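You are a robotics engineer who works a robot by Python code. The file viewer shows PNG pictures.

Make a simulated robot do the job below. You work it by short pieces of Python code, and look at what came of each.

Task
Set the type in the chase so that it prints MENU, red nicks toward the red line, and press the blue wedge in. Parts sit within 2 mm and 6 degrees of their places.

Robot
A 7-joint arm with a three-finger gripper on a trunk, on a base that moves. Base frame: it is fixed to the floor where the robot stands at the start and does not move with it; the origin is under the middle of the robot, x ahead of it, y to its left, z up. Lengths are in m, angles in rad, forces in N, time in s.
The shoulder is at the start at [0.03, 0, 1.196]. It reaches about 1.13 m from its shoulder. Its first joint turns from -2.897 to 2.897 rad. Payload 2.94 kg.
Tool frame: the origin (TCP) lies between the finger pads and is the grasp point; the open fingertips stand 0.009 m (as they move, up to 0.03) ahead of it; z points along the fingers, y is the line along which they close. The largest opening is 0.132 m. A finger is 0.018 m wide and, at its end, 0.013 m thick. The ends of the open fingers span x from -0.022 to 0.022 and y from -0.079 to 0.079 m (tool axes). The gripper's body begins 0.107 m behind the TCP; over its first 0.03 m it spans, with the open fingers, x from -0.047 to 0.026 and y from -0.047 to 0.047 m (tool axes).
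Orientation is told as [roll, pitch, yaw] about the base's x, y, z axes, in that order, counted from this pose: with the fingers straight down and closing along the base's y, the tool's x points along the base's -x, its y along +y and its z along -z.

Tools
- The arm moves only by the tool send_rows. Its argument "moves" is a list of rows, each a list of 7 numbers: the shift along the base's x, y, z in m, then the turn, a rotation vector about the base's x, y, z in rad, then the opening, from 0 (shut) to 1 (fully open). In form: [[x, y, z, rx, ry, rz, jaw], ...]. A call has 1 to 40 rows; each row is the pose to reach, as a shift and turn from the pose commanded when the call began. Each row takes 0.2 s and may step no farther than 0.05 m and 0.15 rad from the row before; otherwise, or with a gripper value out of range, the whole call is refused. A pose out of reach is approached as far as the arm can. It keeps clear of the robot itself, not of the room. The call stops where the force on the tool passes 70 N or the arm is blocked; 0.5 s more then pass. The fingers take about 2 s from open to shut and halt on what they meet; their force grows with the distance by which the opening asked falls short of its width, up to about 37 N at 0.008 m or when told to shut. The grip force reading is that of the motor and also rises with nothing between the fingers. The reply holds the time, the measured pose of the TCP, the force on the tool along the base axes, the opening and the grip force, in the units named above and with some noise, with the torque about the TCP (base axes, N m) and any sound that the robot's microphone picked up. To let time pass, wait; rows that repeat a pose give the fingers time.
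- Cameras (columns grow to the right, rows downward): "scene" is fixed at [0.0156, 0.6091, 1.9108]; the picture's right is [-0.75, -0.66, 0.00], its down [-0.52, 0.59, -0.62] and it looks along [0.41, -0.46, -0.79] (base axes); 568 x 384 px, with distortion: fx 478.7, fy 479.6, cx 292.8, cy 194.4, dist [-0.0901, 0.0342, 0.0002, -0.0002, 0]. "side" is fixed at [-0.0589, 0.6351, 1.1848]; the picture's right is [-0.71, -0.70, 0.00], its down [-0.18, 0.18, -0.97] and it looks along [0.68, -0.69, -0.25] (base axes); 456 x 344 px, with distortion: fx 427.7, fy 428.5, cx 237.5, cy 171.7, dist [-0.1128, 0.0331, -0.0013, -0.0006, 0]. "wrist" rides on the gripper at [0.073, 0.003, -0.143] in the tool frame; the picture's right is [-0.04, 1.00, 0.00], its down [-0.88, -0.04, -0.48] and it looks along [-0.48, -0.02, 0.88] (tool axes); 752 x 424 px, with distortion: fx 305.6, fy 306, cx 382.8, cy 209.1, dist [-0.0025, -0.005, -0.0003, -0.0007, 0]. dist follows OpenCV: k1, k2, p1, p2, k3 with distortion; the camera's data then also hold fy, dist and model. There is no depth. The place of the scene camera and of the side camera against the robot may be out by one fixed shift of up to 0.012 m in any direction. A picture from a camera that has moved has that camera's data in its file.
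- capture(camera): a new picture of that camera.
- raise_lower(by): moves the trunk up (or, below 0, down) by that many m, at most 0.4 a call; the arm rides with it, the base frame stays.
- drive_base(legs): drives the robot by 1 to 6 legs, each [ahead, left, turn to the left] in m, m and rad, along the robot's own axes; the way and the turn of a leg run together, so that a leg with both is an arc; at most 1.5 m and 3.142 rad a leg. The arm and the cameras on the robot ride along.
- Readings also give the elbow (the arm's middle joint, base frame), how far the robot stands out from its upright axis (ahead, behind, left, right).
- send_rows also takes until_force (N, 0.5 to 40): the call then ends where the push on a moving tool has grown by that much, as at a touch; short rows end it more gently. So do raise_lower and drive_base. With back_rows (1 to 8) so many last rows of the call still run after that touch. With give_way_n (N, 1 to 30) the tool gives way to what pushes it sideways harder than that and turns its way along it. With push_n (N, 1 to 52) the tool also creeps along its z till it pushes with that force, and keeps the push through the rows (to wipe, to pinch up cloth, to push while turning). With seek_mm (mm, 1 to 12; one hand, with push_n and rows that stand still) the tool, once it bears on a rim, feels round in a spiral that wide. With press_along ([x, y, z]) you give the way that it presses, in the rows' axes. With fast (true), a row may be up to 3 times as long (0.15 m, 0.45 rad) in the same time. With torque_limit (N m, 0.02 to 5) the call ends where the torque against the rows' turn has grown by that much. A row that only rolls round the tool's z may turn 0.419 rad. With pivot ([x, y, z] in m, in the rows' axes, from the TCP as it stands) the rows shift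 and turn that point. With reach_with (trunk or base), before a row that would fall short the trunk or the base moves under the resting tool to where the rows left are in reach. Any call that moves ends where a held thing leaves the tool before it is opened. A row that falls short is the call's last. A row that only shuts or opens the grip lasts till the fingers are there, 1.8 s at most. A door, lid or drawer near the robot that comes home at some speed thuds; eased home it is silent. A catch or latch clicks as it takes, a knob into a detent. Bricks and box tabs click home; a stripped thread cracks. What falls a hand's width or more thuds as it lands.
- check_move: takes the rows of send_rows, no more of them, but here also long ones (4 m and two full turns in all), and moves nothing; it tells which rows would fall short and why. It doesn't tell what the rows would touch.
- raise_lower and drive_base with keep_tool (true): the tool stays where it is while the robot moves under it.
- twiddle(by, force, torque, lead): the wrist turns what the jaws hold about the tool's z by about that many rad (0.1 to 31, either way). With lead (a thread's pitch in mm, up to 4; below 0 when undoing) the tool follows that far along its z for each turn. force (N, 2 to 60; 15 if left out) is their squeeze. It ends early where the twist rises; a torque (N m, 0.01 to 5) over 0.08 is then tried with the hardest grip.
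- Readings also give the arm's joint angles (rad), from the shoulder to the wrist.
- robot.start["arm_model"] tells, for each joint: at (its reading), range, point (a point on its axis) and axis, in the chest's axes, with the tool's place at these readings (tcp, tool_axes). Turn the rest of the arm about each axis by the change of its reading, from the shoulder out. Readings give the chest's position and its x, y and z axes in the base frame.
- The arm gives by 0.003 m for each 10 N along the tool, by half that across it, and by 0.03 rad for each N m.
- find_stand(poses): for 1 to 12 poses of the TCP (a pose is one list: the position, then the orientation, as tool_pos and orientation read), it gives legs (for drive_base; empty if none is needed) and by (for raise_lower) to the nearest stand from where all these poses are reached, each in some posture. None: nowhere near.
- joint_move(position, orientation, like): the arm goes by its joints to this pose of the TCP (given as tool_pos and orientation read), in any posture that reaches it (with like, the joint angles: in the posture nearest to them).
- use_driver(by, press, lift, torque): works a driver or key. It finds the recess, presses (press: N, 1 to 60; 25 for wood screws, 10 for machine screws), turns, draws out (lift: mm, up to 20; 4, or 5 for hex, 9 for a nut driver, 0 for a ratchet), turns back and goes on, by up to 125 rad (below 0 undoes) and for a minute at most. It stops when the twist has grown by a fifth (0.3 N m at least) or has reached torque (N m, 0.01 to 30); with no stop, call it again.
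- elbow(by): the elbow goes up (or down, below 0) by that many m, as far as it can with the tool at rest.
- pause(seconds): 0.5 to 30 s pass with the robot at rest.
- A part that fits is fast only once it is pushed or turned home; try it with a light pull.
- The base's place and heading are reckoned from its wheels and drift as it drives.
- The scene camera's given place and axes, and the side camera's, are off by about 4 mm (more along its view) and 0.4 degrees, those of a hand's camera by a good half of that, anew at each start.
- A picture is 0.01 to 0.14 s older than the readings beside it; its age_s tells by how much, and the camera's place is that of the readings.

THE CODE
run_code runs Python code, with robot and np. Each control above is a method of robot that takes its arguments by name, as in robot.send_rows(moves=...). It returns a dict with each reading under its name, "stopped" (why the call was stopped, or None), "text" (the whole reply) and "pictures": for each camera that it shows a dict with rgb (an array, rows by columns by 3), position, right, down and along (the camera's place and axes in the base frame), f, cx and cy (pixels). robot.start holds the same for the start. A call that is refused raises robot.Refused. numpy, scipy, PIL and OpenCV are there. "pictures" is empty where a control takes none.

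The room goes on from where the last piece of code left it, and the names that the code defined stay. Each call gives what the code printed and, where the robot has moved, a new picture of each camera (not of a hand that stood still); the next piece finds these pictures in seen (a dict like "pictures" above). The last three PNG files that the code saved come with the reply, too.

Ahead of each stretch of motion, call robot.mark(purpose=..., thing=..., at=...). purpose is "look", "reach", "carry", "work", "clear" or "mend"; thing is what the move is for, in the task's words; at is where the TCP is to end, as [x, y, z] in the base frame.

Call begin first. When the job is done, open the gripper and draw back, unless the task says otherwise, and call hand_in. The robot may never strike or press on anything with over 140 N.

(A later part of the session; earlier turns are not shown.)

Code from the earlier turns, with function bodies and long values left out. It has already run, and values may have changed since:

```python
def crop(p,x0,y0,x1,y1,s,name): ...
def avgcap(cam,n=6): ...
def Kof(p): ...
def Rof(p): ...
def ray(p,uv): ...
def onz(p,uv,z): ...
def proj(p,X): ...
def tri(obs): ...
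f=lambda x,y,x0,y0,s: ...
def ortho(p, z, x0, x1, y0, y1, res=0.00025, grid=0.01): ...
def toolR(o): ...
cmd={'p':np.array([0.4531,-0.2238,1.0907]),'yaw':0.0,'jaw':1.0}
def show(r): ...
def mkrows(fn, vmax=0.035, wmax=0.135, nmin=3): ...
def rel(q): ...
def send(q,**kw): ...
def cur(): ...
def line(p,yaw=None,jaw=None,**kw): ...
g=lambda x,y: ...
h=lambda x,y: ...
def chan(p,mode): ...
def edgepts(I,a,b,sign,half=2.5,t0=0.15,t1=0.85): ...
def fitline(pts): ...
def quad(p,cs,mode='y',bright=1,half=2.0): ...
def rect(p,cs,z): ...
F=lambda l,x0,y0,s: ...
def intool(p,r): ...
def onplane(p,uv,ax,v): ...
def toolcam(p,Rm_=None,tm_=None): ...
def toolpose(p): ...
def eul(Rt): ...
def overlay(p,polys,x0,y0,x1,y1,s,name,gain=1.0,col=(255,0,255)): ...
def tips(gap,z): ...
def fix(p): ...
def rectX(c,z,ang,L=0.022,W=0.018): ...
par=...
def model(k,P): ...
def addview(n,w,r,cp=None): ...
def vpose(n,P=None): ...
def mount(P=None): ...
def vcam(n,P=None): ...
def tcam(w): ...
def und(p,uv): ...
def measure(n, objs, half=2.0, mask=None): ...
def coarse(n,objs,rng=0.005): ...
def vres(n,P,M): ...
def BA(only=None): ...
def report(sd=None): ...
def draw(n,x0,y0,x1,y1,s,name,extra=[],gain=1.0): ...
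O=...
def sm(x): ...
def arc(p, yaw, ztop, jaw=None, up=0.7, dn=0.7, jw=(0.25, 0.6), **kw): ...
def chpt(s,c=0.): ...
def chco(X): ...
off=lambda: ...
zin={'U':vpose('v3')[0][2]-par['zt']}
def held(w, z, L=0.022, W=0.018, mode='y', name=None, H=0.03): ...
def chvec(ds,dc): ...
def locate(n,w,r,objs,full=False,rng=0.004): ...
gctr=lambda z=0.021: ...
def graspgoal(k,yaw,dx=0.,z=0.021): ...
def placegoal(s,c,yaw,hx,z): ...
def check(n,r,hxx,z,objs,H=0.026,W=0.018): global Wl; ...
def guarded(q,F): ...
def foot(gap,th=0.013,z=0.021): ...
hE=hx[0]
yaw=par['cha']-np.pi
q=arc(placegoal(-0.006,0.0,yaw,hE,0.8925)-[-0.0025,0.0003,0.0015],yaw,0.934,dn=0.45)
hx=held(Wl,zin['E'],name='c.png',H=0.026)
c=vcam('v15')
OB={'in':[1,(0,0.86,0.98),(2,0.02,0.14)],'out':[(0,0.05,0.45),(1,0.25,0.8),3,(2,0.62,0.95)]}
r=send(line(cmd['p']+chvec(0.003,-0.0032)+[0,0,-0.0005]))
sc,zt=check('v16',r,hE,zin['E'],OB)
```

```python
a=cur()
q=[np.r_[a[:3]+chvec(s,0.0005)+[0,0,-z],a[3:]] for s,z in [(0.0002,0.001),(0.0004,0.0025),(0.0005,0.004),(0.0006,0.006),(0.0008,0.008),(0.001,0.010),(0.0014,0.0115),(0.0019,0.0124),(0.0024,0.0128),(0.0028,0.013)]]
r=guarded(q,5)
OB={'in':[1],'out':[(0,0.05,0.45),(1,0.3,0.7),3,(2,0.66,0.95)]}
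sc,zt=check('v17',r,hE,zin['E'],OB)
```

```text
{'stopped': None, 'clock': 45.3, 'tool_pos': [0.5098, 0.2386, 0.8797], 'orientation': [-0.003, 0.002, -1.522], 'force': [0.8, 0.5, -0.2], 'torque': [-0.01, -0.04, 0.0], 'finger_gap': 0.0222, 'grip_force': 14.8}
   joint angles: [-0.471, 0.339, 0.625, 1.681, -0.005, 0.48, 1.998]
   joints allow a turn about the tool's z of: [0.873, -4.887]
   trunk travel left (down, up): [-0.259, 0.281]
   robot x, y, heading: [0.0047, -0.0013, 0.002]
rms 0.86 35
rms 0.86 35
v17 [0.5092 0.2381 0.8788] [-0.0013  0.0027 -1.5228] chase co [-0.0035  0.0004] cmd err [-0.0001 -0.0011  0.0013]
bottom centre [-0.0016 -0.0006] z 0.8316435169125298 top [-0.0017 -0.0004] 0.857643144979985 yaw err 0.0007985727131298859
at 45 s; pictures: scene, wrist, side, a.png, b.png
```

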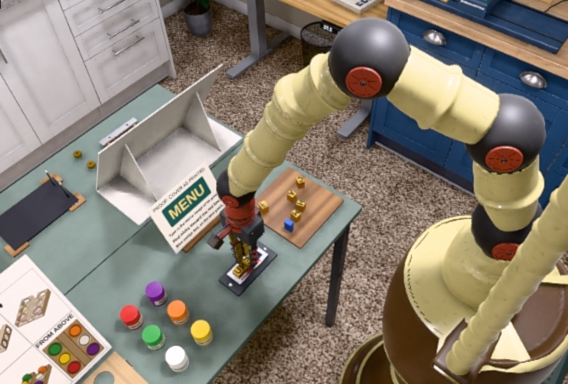

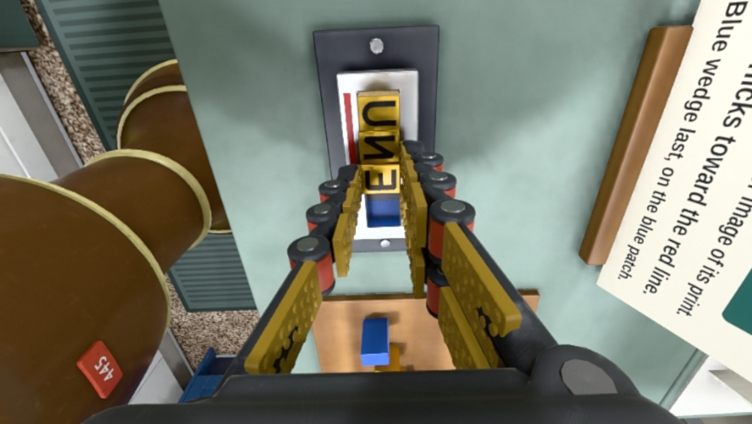

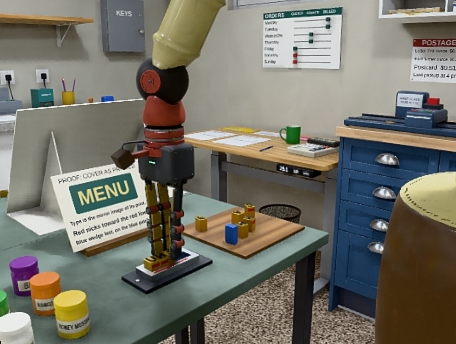

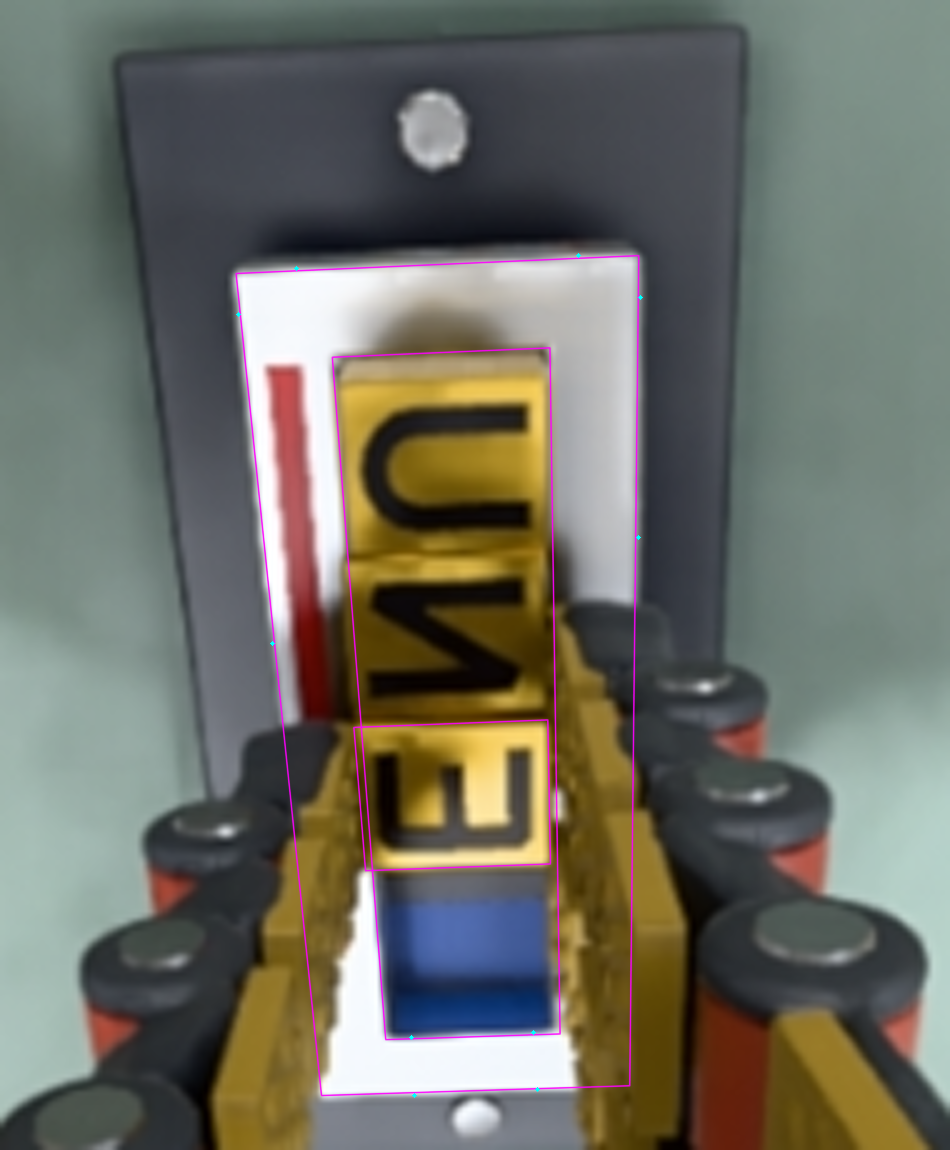

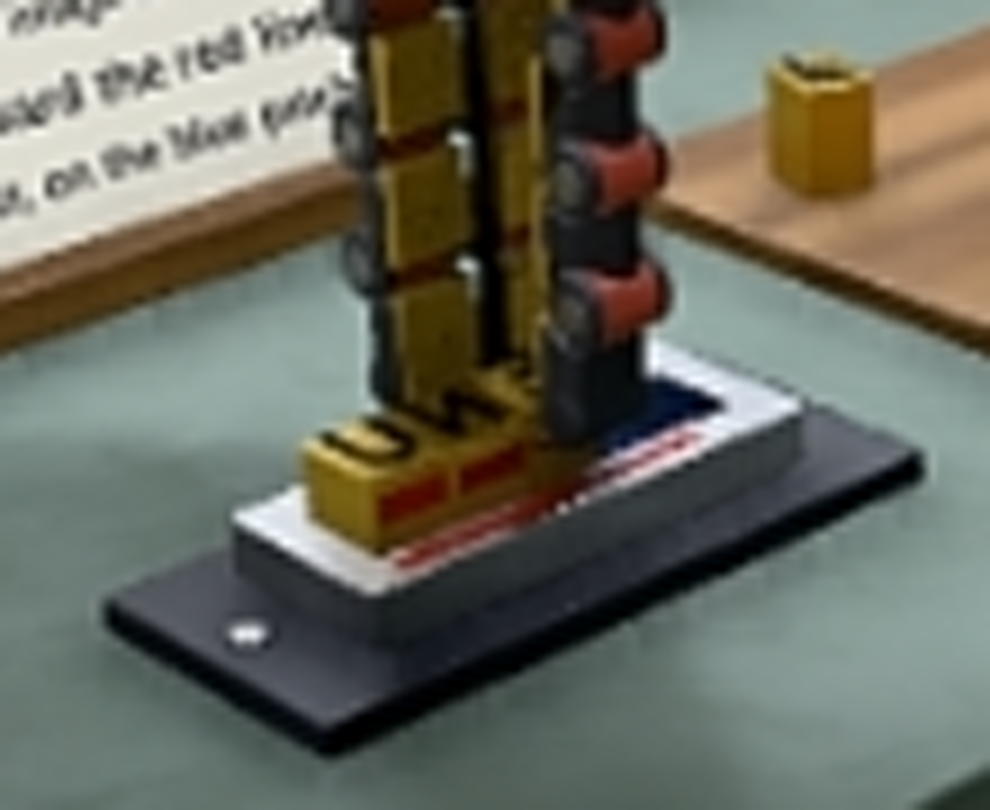

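```python
a=cur()
r=guarded([np.r_[a[:3]+(chvec(0.0008,0.0006)+[0,0,-0.0014])*u,a[3:]] for u in (0.4,0.75,1)],4)
robot.mark(purpose='clear',thing='type E',at=cmd['p'].tolist())
r=send([np.r_[cur()[:4],0.235]])
Wr=avgcap('wrist',3)
yaw=par['Ma']-np.pi/2+np.radians(6);goal=graspgoal('M',yaw,-0.002)
robot.mark(purpose='reach',thing='type M',at=goal.tolist())
q=arc(goal+[0,0,0.022]-[0.0,0,0.0013],yaw,0.925,0.235,up=0.5,dn=0.4);print(len(q))
r=send(q)
W18=avgcap('wrist');D=avgcap('side')
t,Rt=locate('v18',W18,r,{'M':None,'wedge':None,'H':[0,2]})
goal=np.array([par['Mx'],par['My'],par['zt']])-Rt@(gctr()+[-0.002,0,0]);print(goal-t)
draw('v18',270,20,520,260,4,'a.png',[x@Rt.T+goal for x in foot(0.031)])
print('H in tool',(model('H',par)-goal)@Rt-gctr(0));print('wedge in tool',(model('wedge',par)-goal)@Rt-gctr(0))
crop(D,110,190,320,300,6,'b.png');crop(Wr,290,20,480,250,4,'c.png')
```

```text
{'stopped': "stopped in row 3: the force on the tool changed by as much as was asked; the commanded pose now lies on the row's line, as far along as the tool got", 'clock': 46.6, 'tool_pos': [0.5095, 0.2382, 0.878], 'orientation': [-0.003, 0.0, -1.522], 'force': [0.8, -0.5, -1.8], 'torque': [0.0, -0.02, -0.02], 'finger_gap': 0.0222, 'grip_force': 13.9}
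   joint angles: [-0.473, 0.342, 0.627, 1.679, -0.005, 0.48, 1.998]
   joints allow a turn about the tool's z of: [0.873, -4.887]
   trunk travel left (down, up): [-0.259, 0.281]
   robot x, y, heading: [0.0047, -0.0013, 0.002]
   stopped in row 3: the force on the tool changed by as much as was asked; the commanded pose now lies on the row's line, as far along as the tool got
{'stopped': None, 'clock': 47.4, 'tool_pos': [0.509, 0.2402, 0.879], 'orientation': [-0.004, 0.003, -1.519], 'force': [1.0, -0.5, 0.0], 'torque': [-0.01, -0.02, 0.0], 'finger_gap': 0.0308, 'grip_force': 0.1}
   mean force: [0.5, -0.43, -0.33]
   joint angles: [-0.475, 0.342, 0.625, 1.677, -0.005, 0.482, 2.002]
   joints allow a turn about the tool's z of: [0.873, -4.887]
   trunk travel left (down, up): [-0.259, 0.281]
   robot x, y, heading: [0.0047, -0.0013, 0.002]
9
{'stopped': None, 'clock': 49.6, 'tool_pos': [0.5151, 0.0565, 0.9018], 'orientation': [-0.007, -0.006, -1.564], 'force': [0.4, 0.0, -0.9], 'torque': [0.03, -0.01, 0.04], 'finger_gap': 0.0308, 'grip_force': 0.0}
   joint angles: [-0.117, 0.213, 0.653, 1.806, -0.009, 0.456, 1.688]
   joints allow a turn about the tool's z of: [1.222, -4.538]
   trunk travel left (down, up): [-0.259, 0.281]
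   robot x, y, heading: [0.0047, -0.0013, 0.002]
rms 1.87 41
rms 2.06 41
v18 [0.5142 0.056  0.901 ] [-0.0046 -0.0036 -1.5603] chase co [-0.1856 -0.0033] cmd err [-0.0006  0.001   0.0037]
[ 0.0007 -0.0009 -0.0244]
H in tool [[-0.0255  0.0188  0.021 ]
 [-0.032  -0.0017  0.0211]
 [-0.0485  0.0035  0.0211]
 [-0.0421  0.024   0.021 ]]
wedge in tool [[ 0.044   0.0007  0.0084]
 [ 0.0419 -0.0204  0.0085]
 [ 0.0281 -0.019   0.0086]
 [ 0.0301  0.0021  0.0085]]
at 50 s; pictures: scene, wrist, side, a.png, b.png, c.png
```

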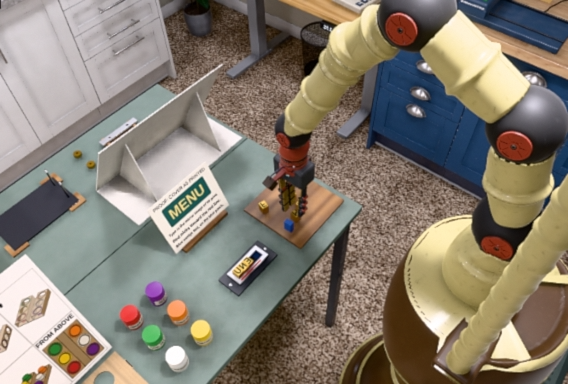

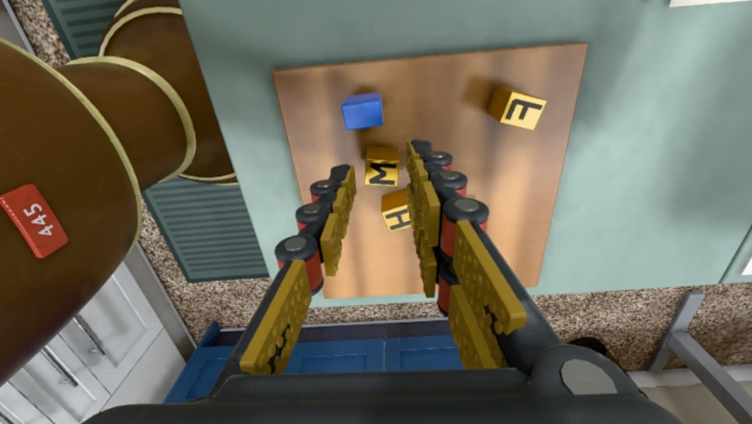

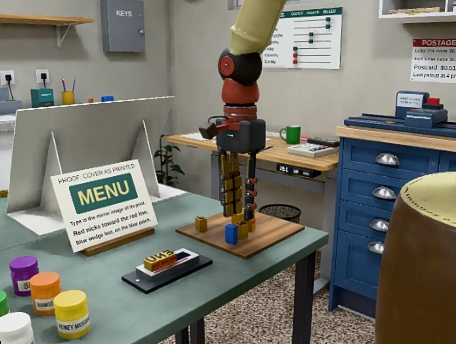

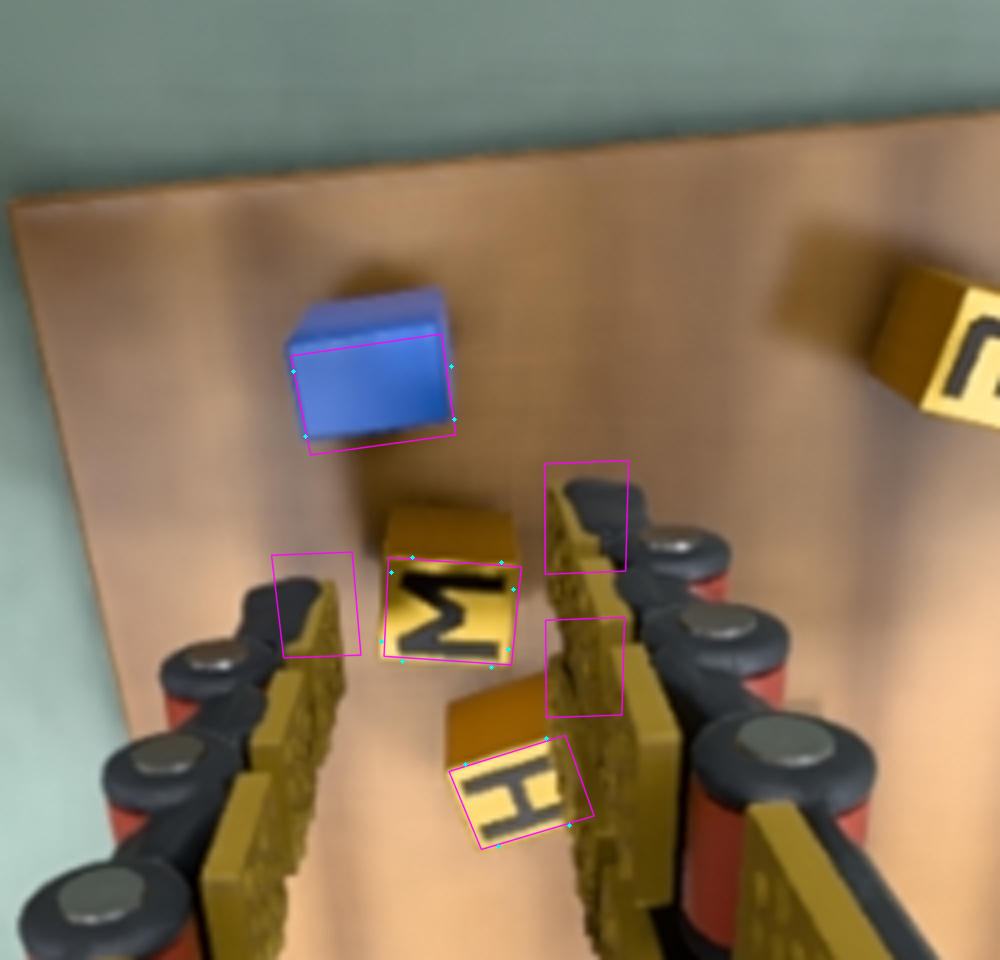

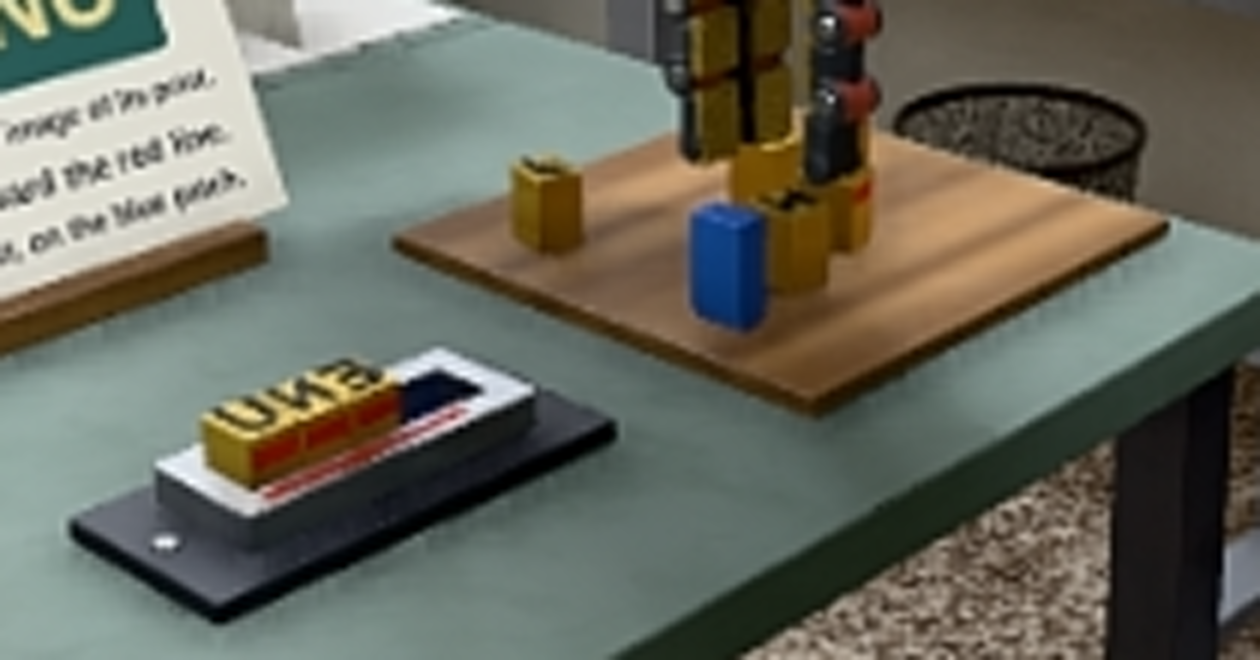

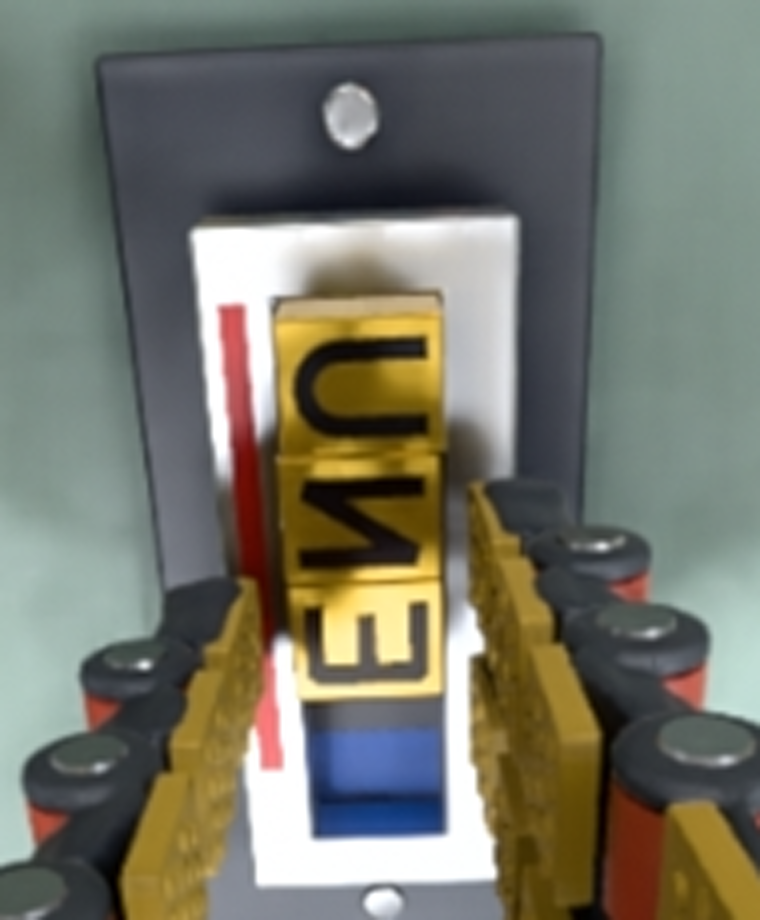

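```python
t,Rt=locate('v18',W18,r,{'M':None,'H':[0,2]})
par['zw']=0.8655;par['wedgey']+=0.002
for n in ('v13','v14','v18'): O[n]['wedge']=None
for n in ('v0','v1','v13','v14','v18'): measure(n,O[n],2.0)
sd=BA()
print({k:round(float(v),4) for k,v in par.items() if '_' not in k},gctr())
t,Rt=vpose('v18')
goal=np.array([par['Mx'],par['My'],par['zt']])-Rt@(gctr()+[-0.002,0,0]);print(goal-t)
draw('v18',270,20,520,260,4,'b.png',[x@Rt.T+goal for x in foot(0.031)])
d=goal-t;assert np.abs(d[:2]).max()<0.003 and abs(d[2]+0.0244)<0.002
robot.mark(purpose='reach',thing='type M',at=goal.tolist())
a=cur()
q=[np.r_[a[:3]+d*[u,u,w],a[3:]] for u,w in [(0.5,0.12),(1,0.36),(1,0.64),(1,0.88),(1,1)]]
q.append(np.r_[q[-1][:4],0.14])
r=send(q)
W19=avgcap('wrist')
t,Rt=locate('v19',W19,r,{'wedge':None})
zin['M']=t[2]-par['zt'];print(zin)
hx=held(W19,zin['M'],name='a.png',H=0.026)
```

```text
rms 1.87 37
rms 1.83 37
v18 [0.5148 0.056  0.9007] [-0.005  -0.0037 -1.563 ] chase co [-0.1857 -0.0027] cmd err [-0.      0.0009  0.0033]
rms 0.78 755
{'zt': 0.8566, 'L': 0.0212, 'W': 0.0172, 'bt': 0.4533, 'bc': 0.4741, 'zc': 0.8415, 'Li': 0.0893, 'Wi': 0.0242, 'Lo': 0.1071, 'Wo': 0.0437, 'zw': 0.8668, 'Lw': 0.0212, 'Ww': 0.0133, 'mx': 0.0707, 'my': 0.0044, 'mz': -0.143, 'ma': -0.0004, 'mb': 0.0005, 'mc': 0.0028, 'ox': -0.0018, 'oy': 0.0005, 'oz': 0.0, 'Nx': 0.5006, 'Ny': -0.0338, 'Na': 0.6073, 'Hx': 0.5253, 'Hy': 0.0172, 'Ha': 0.3126, 'Mx': 0.5138, 'My': 0.052, 'Ma': -0.1013, 'Ex': 0.5542, 'Ey': 0.0646, 'Ea': -0.7135, 'Ux': 0.6158, 'Uy': 0.0102, 'Ua': 1.9138, 'Cx': 0.5805, 'Cy': -0.0434, 'Ca': 2.6777, 'wedgex': 0.5043, 'wedgey': 0.0911, 'wedgea': 0.1013, 'chx': 0.5083, 'chy': 0.2417, 'cha': 1.6181} [-0.0014 -0.0003  0.021 ]
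[ 0.0005 -0.0004 -0.0233]
{'stopped': None, 'clock': 51.5, 'tool_pos': [0.513, 0.0539, 0.8766], 'orientation': [-0.001, -0.004, -1.568], 'force': [0.5, 0.5, -0.2], 'torque': [0.02, -0.02, 0.0], 'finger_gap': 0.022, 'grip_force': 10.5}
   joint angles: [-0.113, 0.253, 0.677, 1.789, -0.009, 0.407, 1.689]
   joints allow a turn about the tool's z of: [1.222, -4.538]
   trunk travel left (down, up): [-0.259, 0.281]
   robot x, y, heading: [0.0047, -0.0013, 0.002]
rms 1.59 33
rms 1.33 33
v19 [0.5129 0.0537 0.8758] [-0.0001 -0.003  -1.5674] chase co [-0.188  -0.0043] cmd err [-0.0024 -0.001   0.0016]
{'U': np.float64(0.021136141465933345), 'N': np.float64(0.021273909794615076), 'E': np.float64(0.02118243174365031), 'M': np.float64(0.019209832877339905)}
held edges {0: (np.float64(-0.010362990581680498), np.float64(-0.012518527138444485)), 2: (np.float64(0.007447017907518602), np.float64(0.02024607759126075))} x -0.0014579863370809479
at 52 s; pictures: scene, wrist, side, b.png, a.png
```

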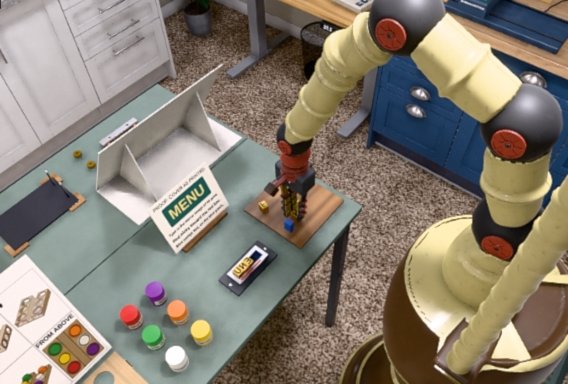

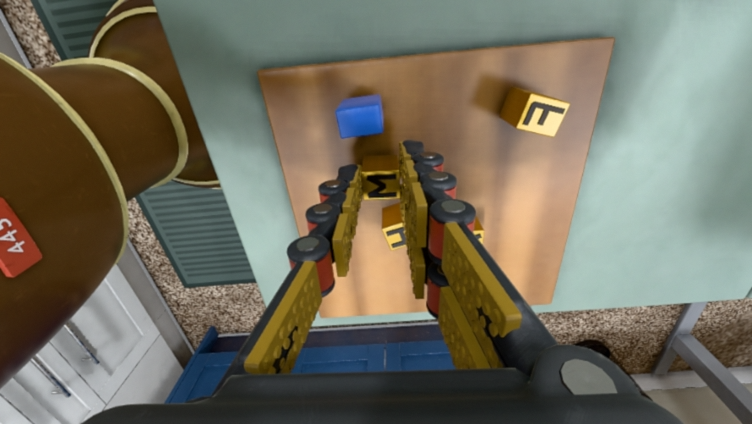

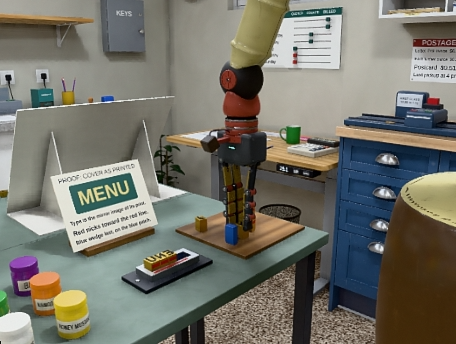

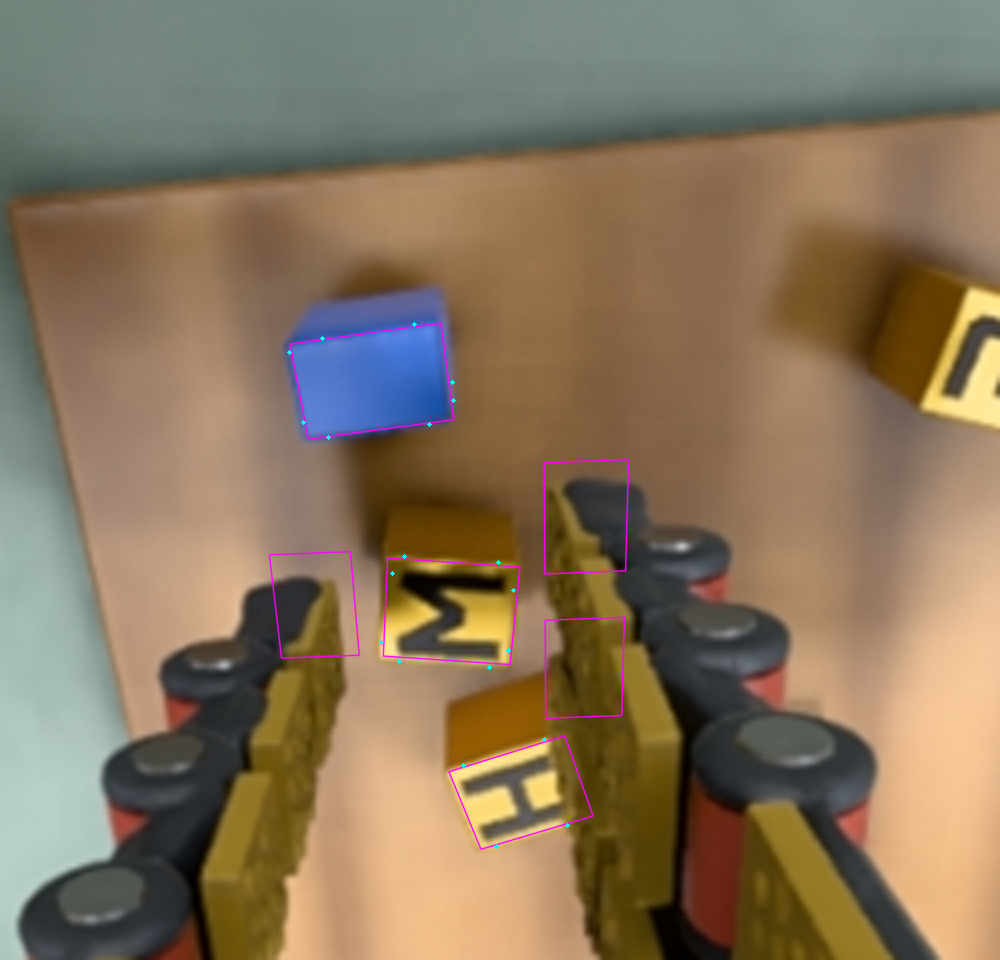

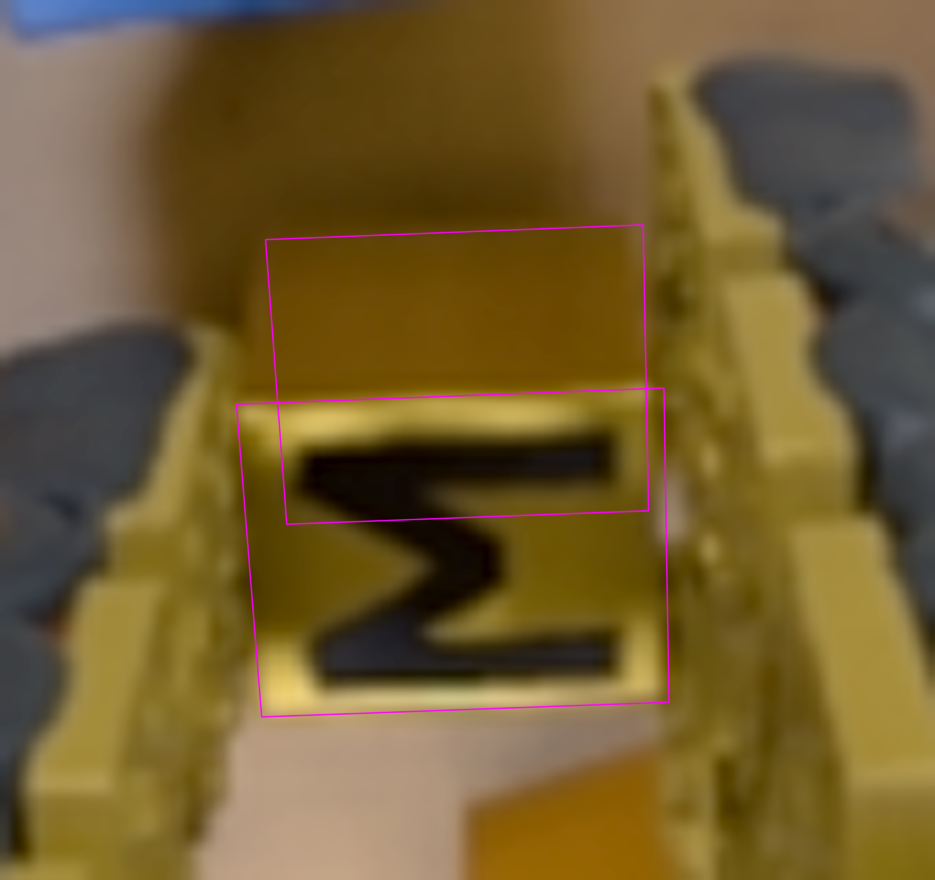

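```python
hM=hx[0];yaw=par['cha']
robot.mark(purpose='carry',thing='type M',at=placegoal(-0.019,0,yaw,hM,0.876).tolist())
q=arc(placegoal(-0.023,-0.0002,yaw,hM,0.8925)-[-0.0028,-0.0005,0.0012],yaw,0.936,dn=0.5);print(len(q),robot.check_move(moves=rel(q))['text'])
r=send(q)
OA={'in':[(0,0.86,0.98),1,(2,0.02,0.16)],'out':[1,(2,0.03,0.24),(0,0.88,0.98)]}
sc,zt=check('v20',r,hM,zin['M'],OA)
hx=held(Wl,zin['M'],name='c.png',H=0.026)
```

```text
28 every row is in reach
{'stopped': None, 'clock': 57.7, 'tool_pos': [0.5099, 0.2169, 0.8939], 'orientation': [-0.003, -0.002, 1.615], 'force': [0.0, 0.8, -1.3], 'torque': [-0.01, -0.03, -0.02], 'finger_gap': 0.022, 'grip_force': 14.0}
   joint angles: [-0.435, 0.29, 0.637, 1.705, -0.012, 0.489, -1.169]
   joints allow a turn about the tool's z of: [4.189, -1.745]
   trunk travel left (down, up): [-0.259, 0.281]
   robot x, y, heading: [0.0047, -0.0013, 0.002]
rms 1.14 37
rms 1.14 37
v20 [0.5086 0.2158 0.894 ] [-0.0025 -0.0003  1.6159] chase co [-0.0258 -0.001 ] cmd err [-0.0032 -0.0019  0.0027]
bottom centre [-0.0244 -0.0004] z 0.8487836322577247 top [-0.0244 -0.0006] 0.8747830600312045 yaw err -0.0021863330953697524
held edges {0: (np.float64(-0.010788297856018023), np.float64(0.010034075551069927)), 2: (np.float64(0.007396126053357738), np.float64(0.019154940465458955))} x -0.0016960859013301424
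at 58 s; pictures: scene, wrist, side, a.png, b.png, c.png
```

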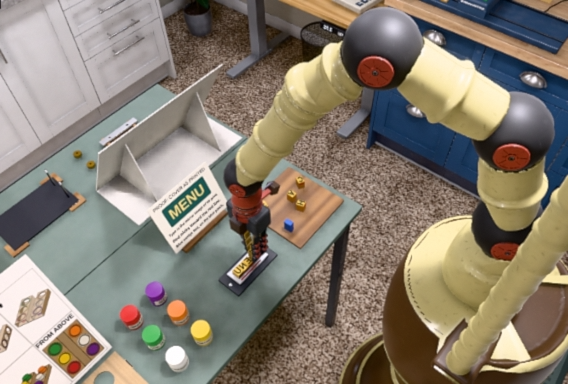

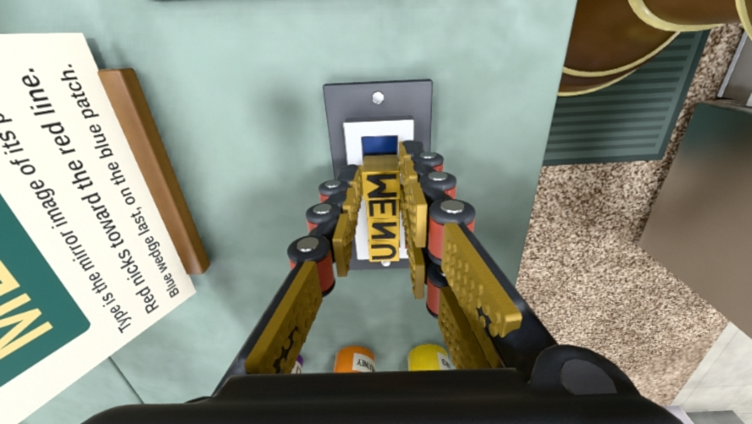

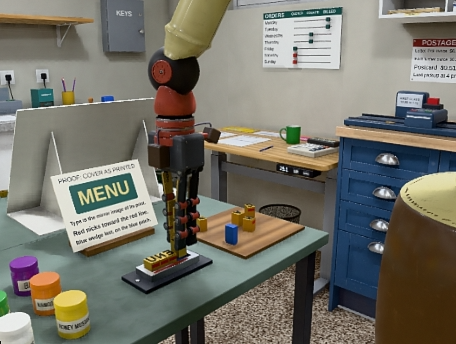

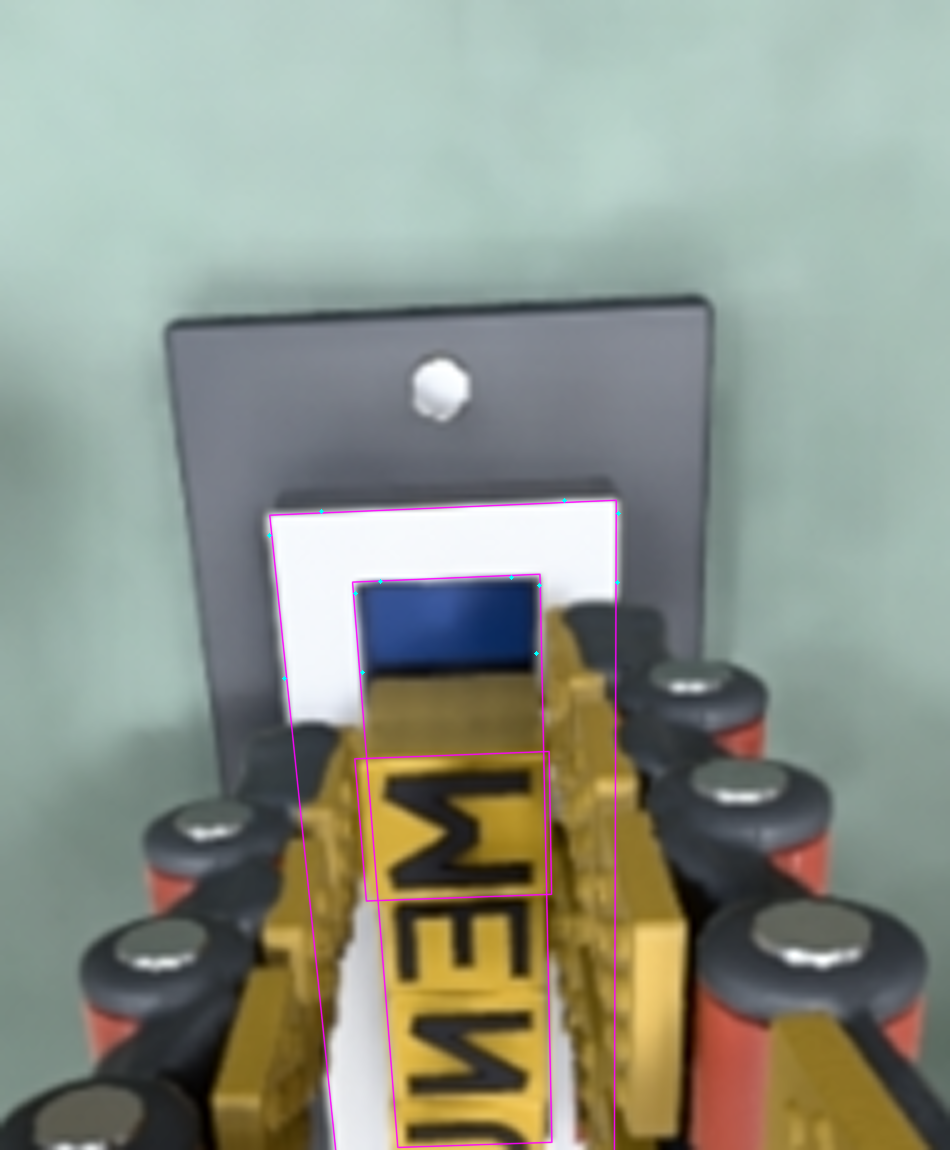

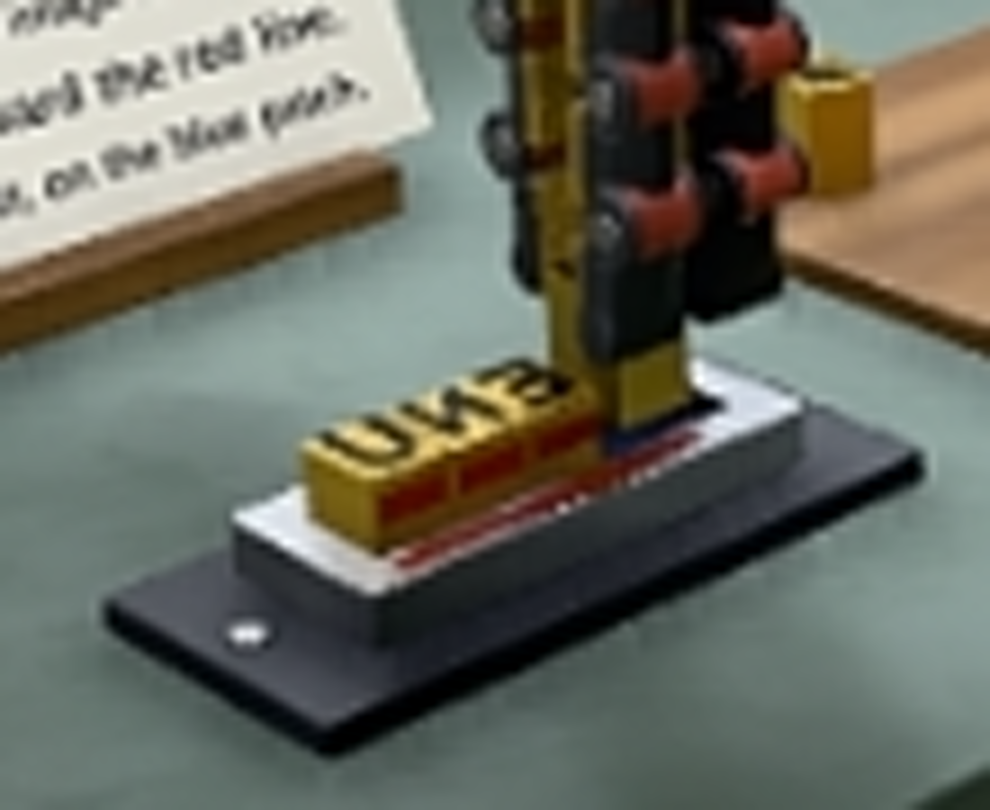

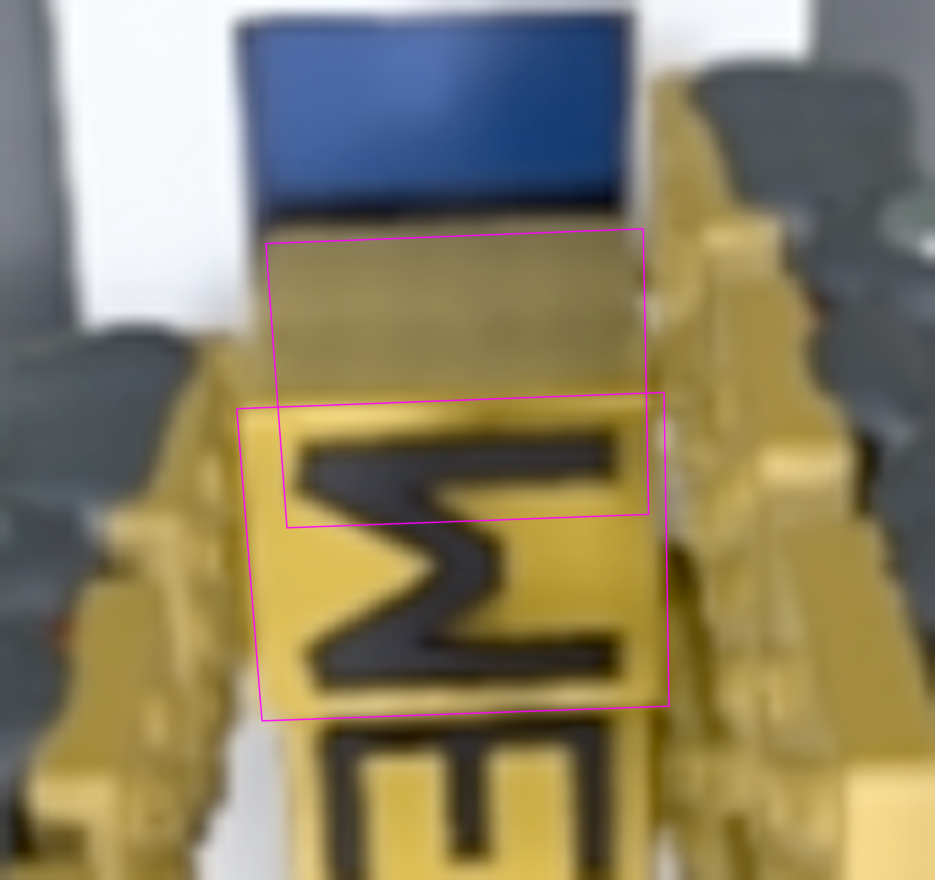

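```python
c=vcam('v20')
for nm,uv in [('EN l',(388,993)),('EN r',(544,988))]: print(nm,chco(onz(c,f(*uv,290,20,5),par['zt'])))
a=cur()
q=[np.r_[a[:3]+chvec(s,0.0)+[0,0,-z],a[3:]] for s,z in [(0.0005,0.0015),(0.0012,0.004),(0.0018,0.006),(0.002,0.008),(0.0022,0.010),(0.0024,0.012),(0.0027,0.014),(0.0032,0.0155),(0.0038,0.0164),(0.0043,0.0167),(0.0047,0.0168)]]
r=guarded(q,5)
OA={'in':[(0,0.88,0.98),1,(2,0.02,0.14)],'out':[1,(2,0.03,0.22),(0,0.9,0.98)]}
sc,zt=check('v21',r,hM,zin['M'],OA)
```

```text
EN l [0.008  0.0103]
EN r [ 0.0081 -0.011 ]
{'stopped': "stopped in row 11: the force on the tool changed by as much as was asked; the commanded pose now lies on the row's line, as far along as the tool got", 'clock': 60.7, 'tool_pos': [0.5105, 0.2219, 0.8765], 'orientation': [-0.001, -0.001, 1.617], 'force': [-0.3, -1.2, -1.6], 'torque': [0.0, 0.0, -0.01], 'finger_gap': 0.022, 'grip_force': 14.3}
   joint angles: [-0.442, 0.325, 0.648, 1.684, -0.009, 0.469, -1.168]
   joints allow a turn about the tool's z of: [4.189, -1.745]
   trunk travel left (down, up): [-0.259, 0.281]
   robot x, y, heading: [0.0047, -0.0013, 0.002]
   stopped in row 11: the force on the tool changed by as much as was asked; the commanded pose now lies on the row's line, as far along as the tool got
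rms 1.5 37
rms 1.06 37
v21 [0.5092 0.2212 0.8763] [0.0009 0.0003 1.618 ] chase co [-0.0205 -0.    ] cmd err [-0.0023 -0.0008  0.0017]
bottom centre [-0.0191  0.0004] z 0.8310838322414844 top [-0.0191  0.0003] 0.8570840001838141 yaw err -1.811125640172051e-05
at 61 s; pictures: scene, wrist, side, a.png, b.png
```

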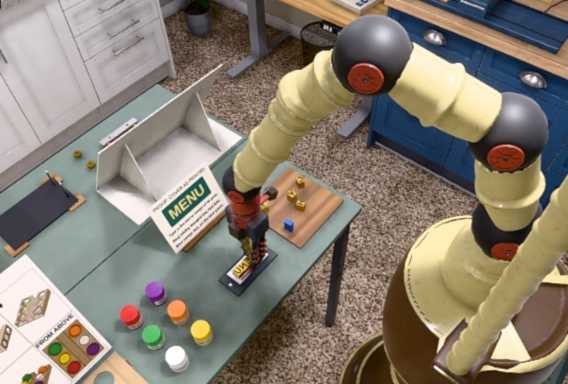

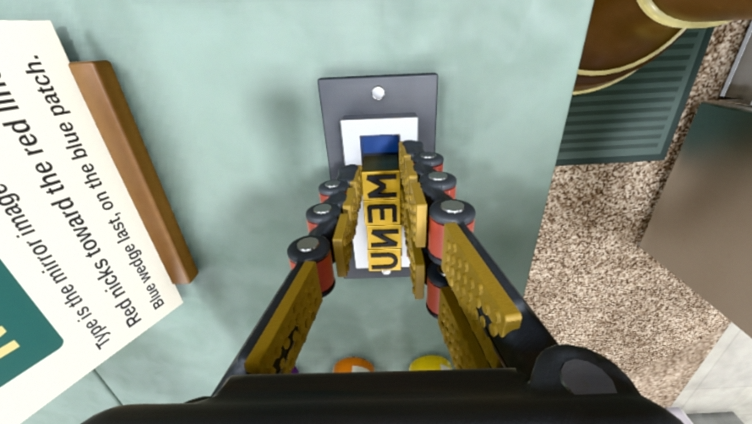

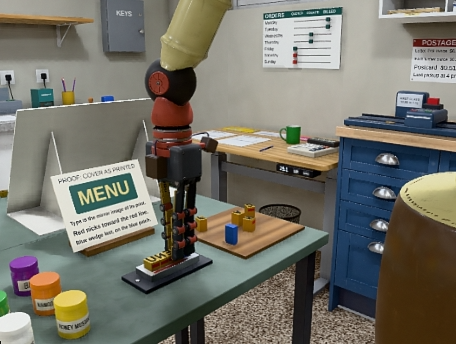

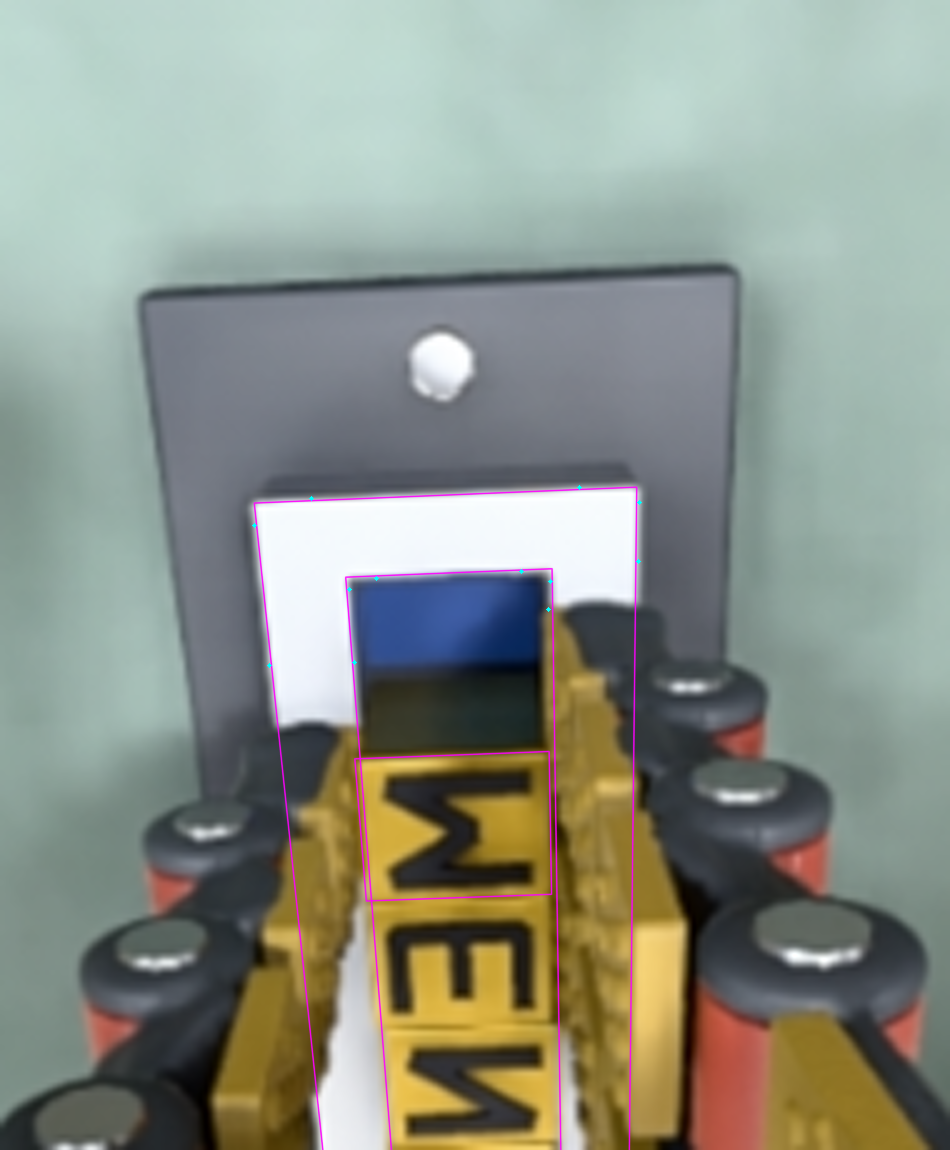

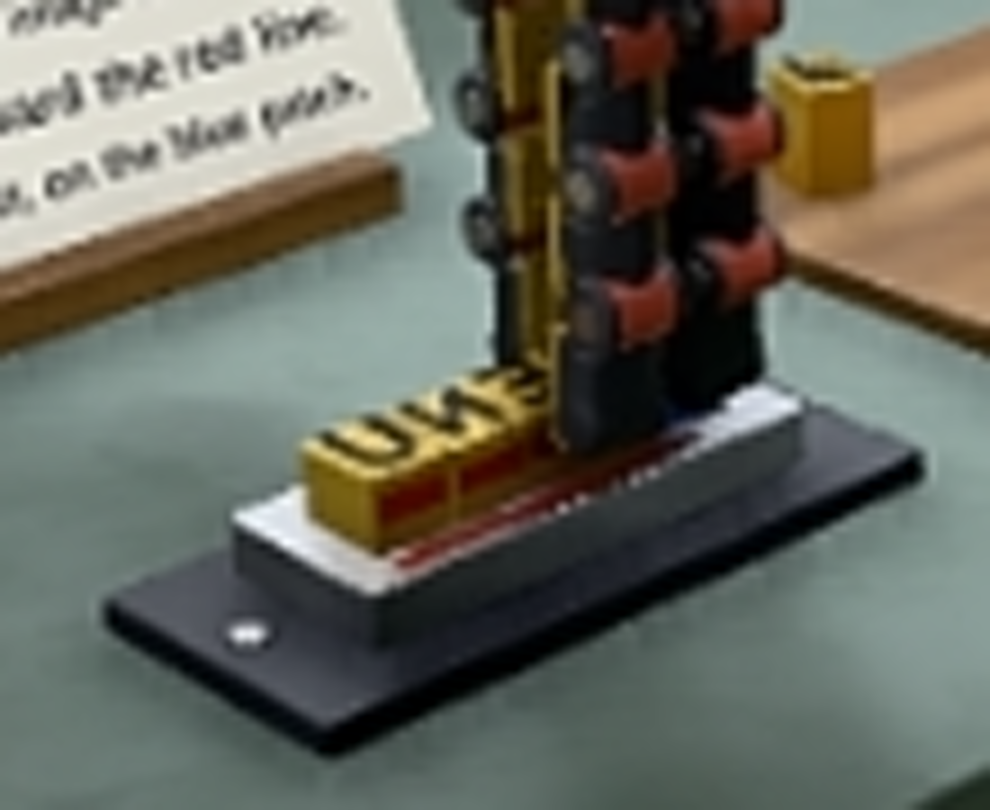

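```python
a=cur();p=a[:3]+chvec(-0.0007,0)+[0,0,-0.0002]
robot.mark(purpose='clear',thing='type M',at=p.tolist())
r=send([np.r_[p,a[3:]],np.r_[p,a[3],0.235]])
Wr=avgcap('wrist',4);t,Rt=locate('v22',Wr,r,OA)
yaw=par['wedgea']+np.pi/2;goal=graspgoal('wedge',yaw,0.0)
robot.mark(purpose='reach',thing='blue wedge',at=goal.tolist())
q=arc(goal+[0,0,0.019]-[-0.0025,0.001,0.0025],yaw,0.922,0.235,up=0.5,dn=0.3);print(len(q))
r=send(q)
W23=avgcap('wrist');D=avgcap('side')
t,Rt=locate('v23',W23,r,{'wedge':None,'H':None})
goal=np.array([par['wedgex'],par['wedgey'],par['zw']])-Rt@(gctr(0.022));print(goal-t)
draw('v23',270,0,520,240,4,'a.png',[x@Rt.T+goal for x in foot(0.031)])
crop(D,110,190,320,300,6,'b.png');draw('v22',310,90,460,290,5,'c.png',[rectX(chpt(s),par['zt'],par['cha'],0.018,0.022) for s in (0.0348,0.0164,-0.002,-0.0204)])
```

```text
{'stopped': None, 'clock': 61.8, 'tool_pos': [0.5103, 0.2193, 0.8773], 'orientation': [0.001, -0.001, 1.617], 'force': [0.0, 0.9, 0.6], 'torque': [-0.03, 0.01, -0.04], 'finger_gap': 0.0305, 'grip_force': 0.1}
   joint angles: [-0.442, 0.323, 0.646, 1.684, -0.009, 0.471, -1.169]
   joints allow a turn about the tool's z of: [4.189, -1.745]
   trunk travel left (down, up): [-0.259, 0.281]
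   robot x, y, heading: [0.0047, -0.0013, 0.002]
rms 1.1 37
rms 1.1 37
v22 [0.509  0.2205 0.8766] [0.0017 0.0003 1.6171] chase co [-0.0212 -0.0003] cmd err [-0.0026 -0.0008  0.0022]
8
{'stopped': None, 'clock': 63.9, 'tool_pos': [0.5043, 0.088, 0.9072], 'orientation': [0.003, 0.0, 1.672], 'force': [0.1, -0.1, 0.0], 'torque': [-0.02, -0.02, -0.01], 'finger_gap': 0.0305, 'grip_force': 0.0}
   joint angles: [-0.185, 0.185, 0.661, 1.817, 0.002, 0.463, -1.489]
   joints allow a turn about the tool's z of: [4.363, -1.396]
   trunk travel left (down, up): [-0.259, 0.281]
   robot x, y, heading: [0.0047, -0.0013, 0.002]
rms 1.63 39
rms 1.5 39
v23 [0.5042 0.0876 0.9075] [ 0.004  -0.0002  1.672 ] chase co [-0.1537 -0.0114] cmd err [-0.0024 -0.0011  0.0033]
[ 0.      0.0021 -0.0188]
at 64 s; pictures: scene, wrist, side, a.png, b.png, c.png
```

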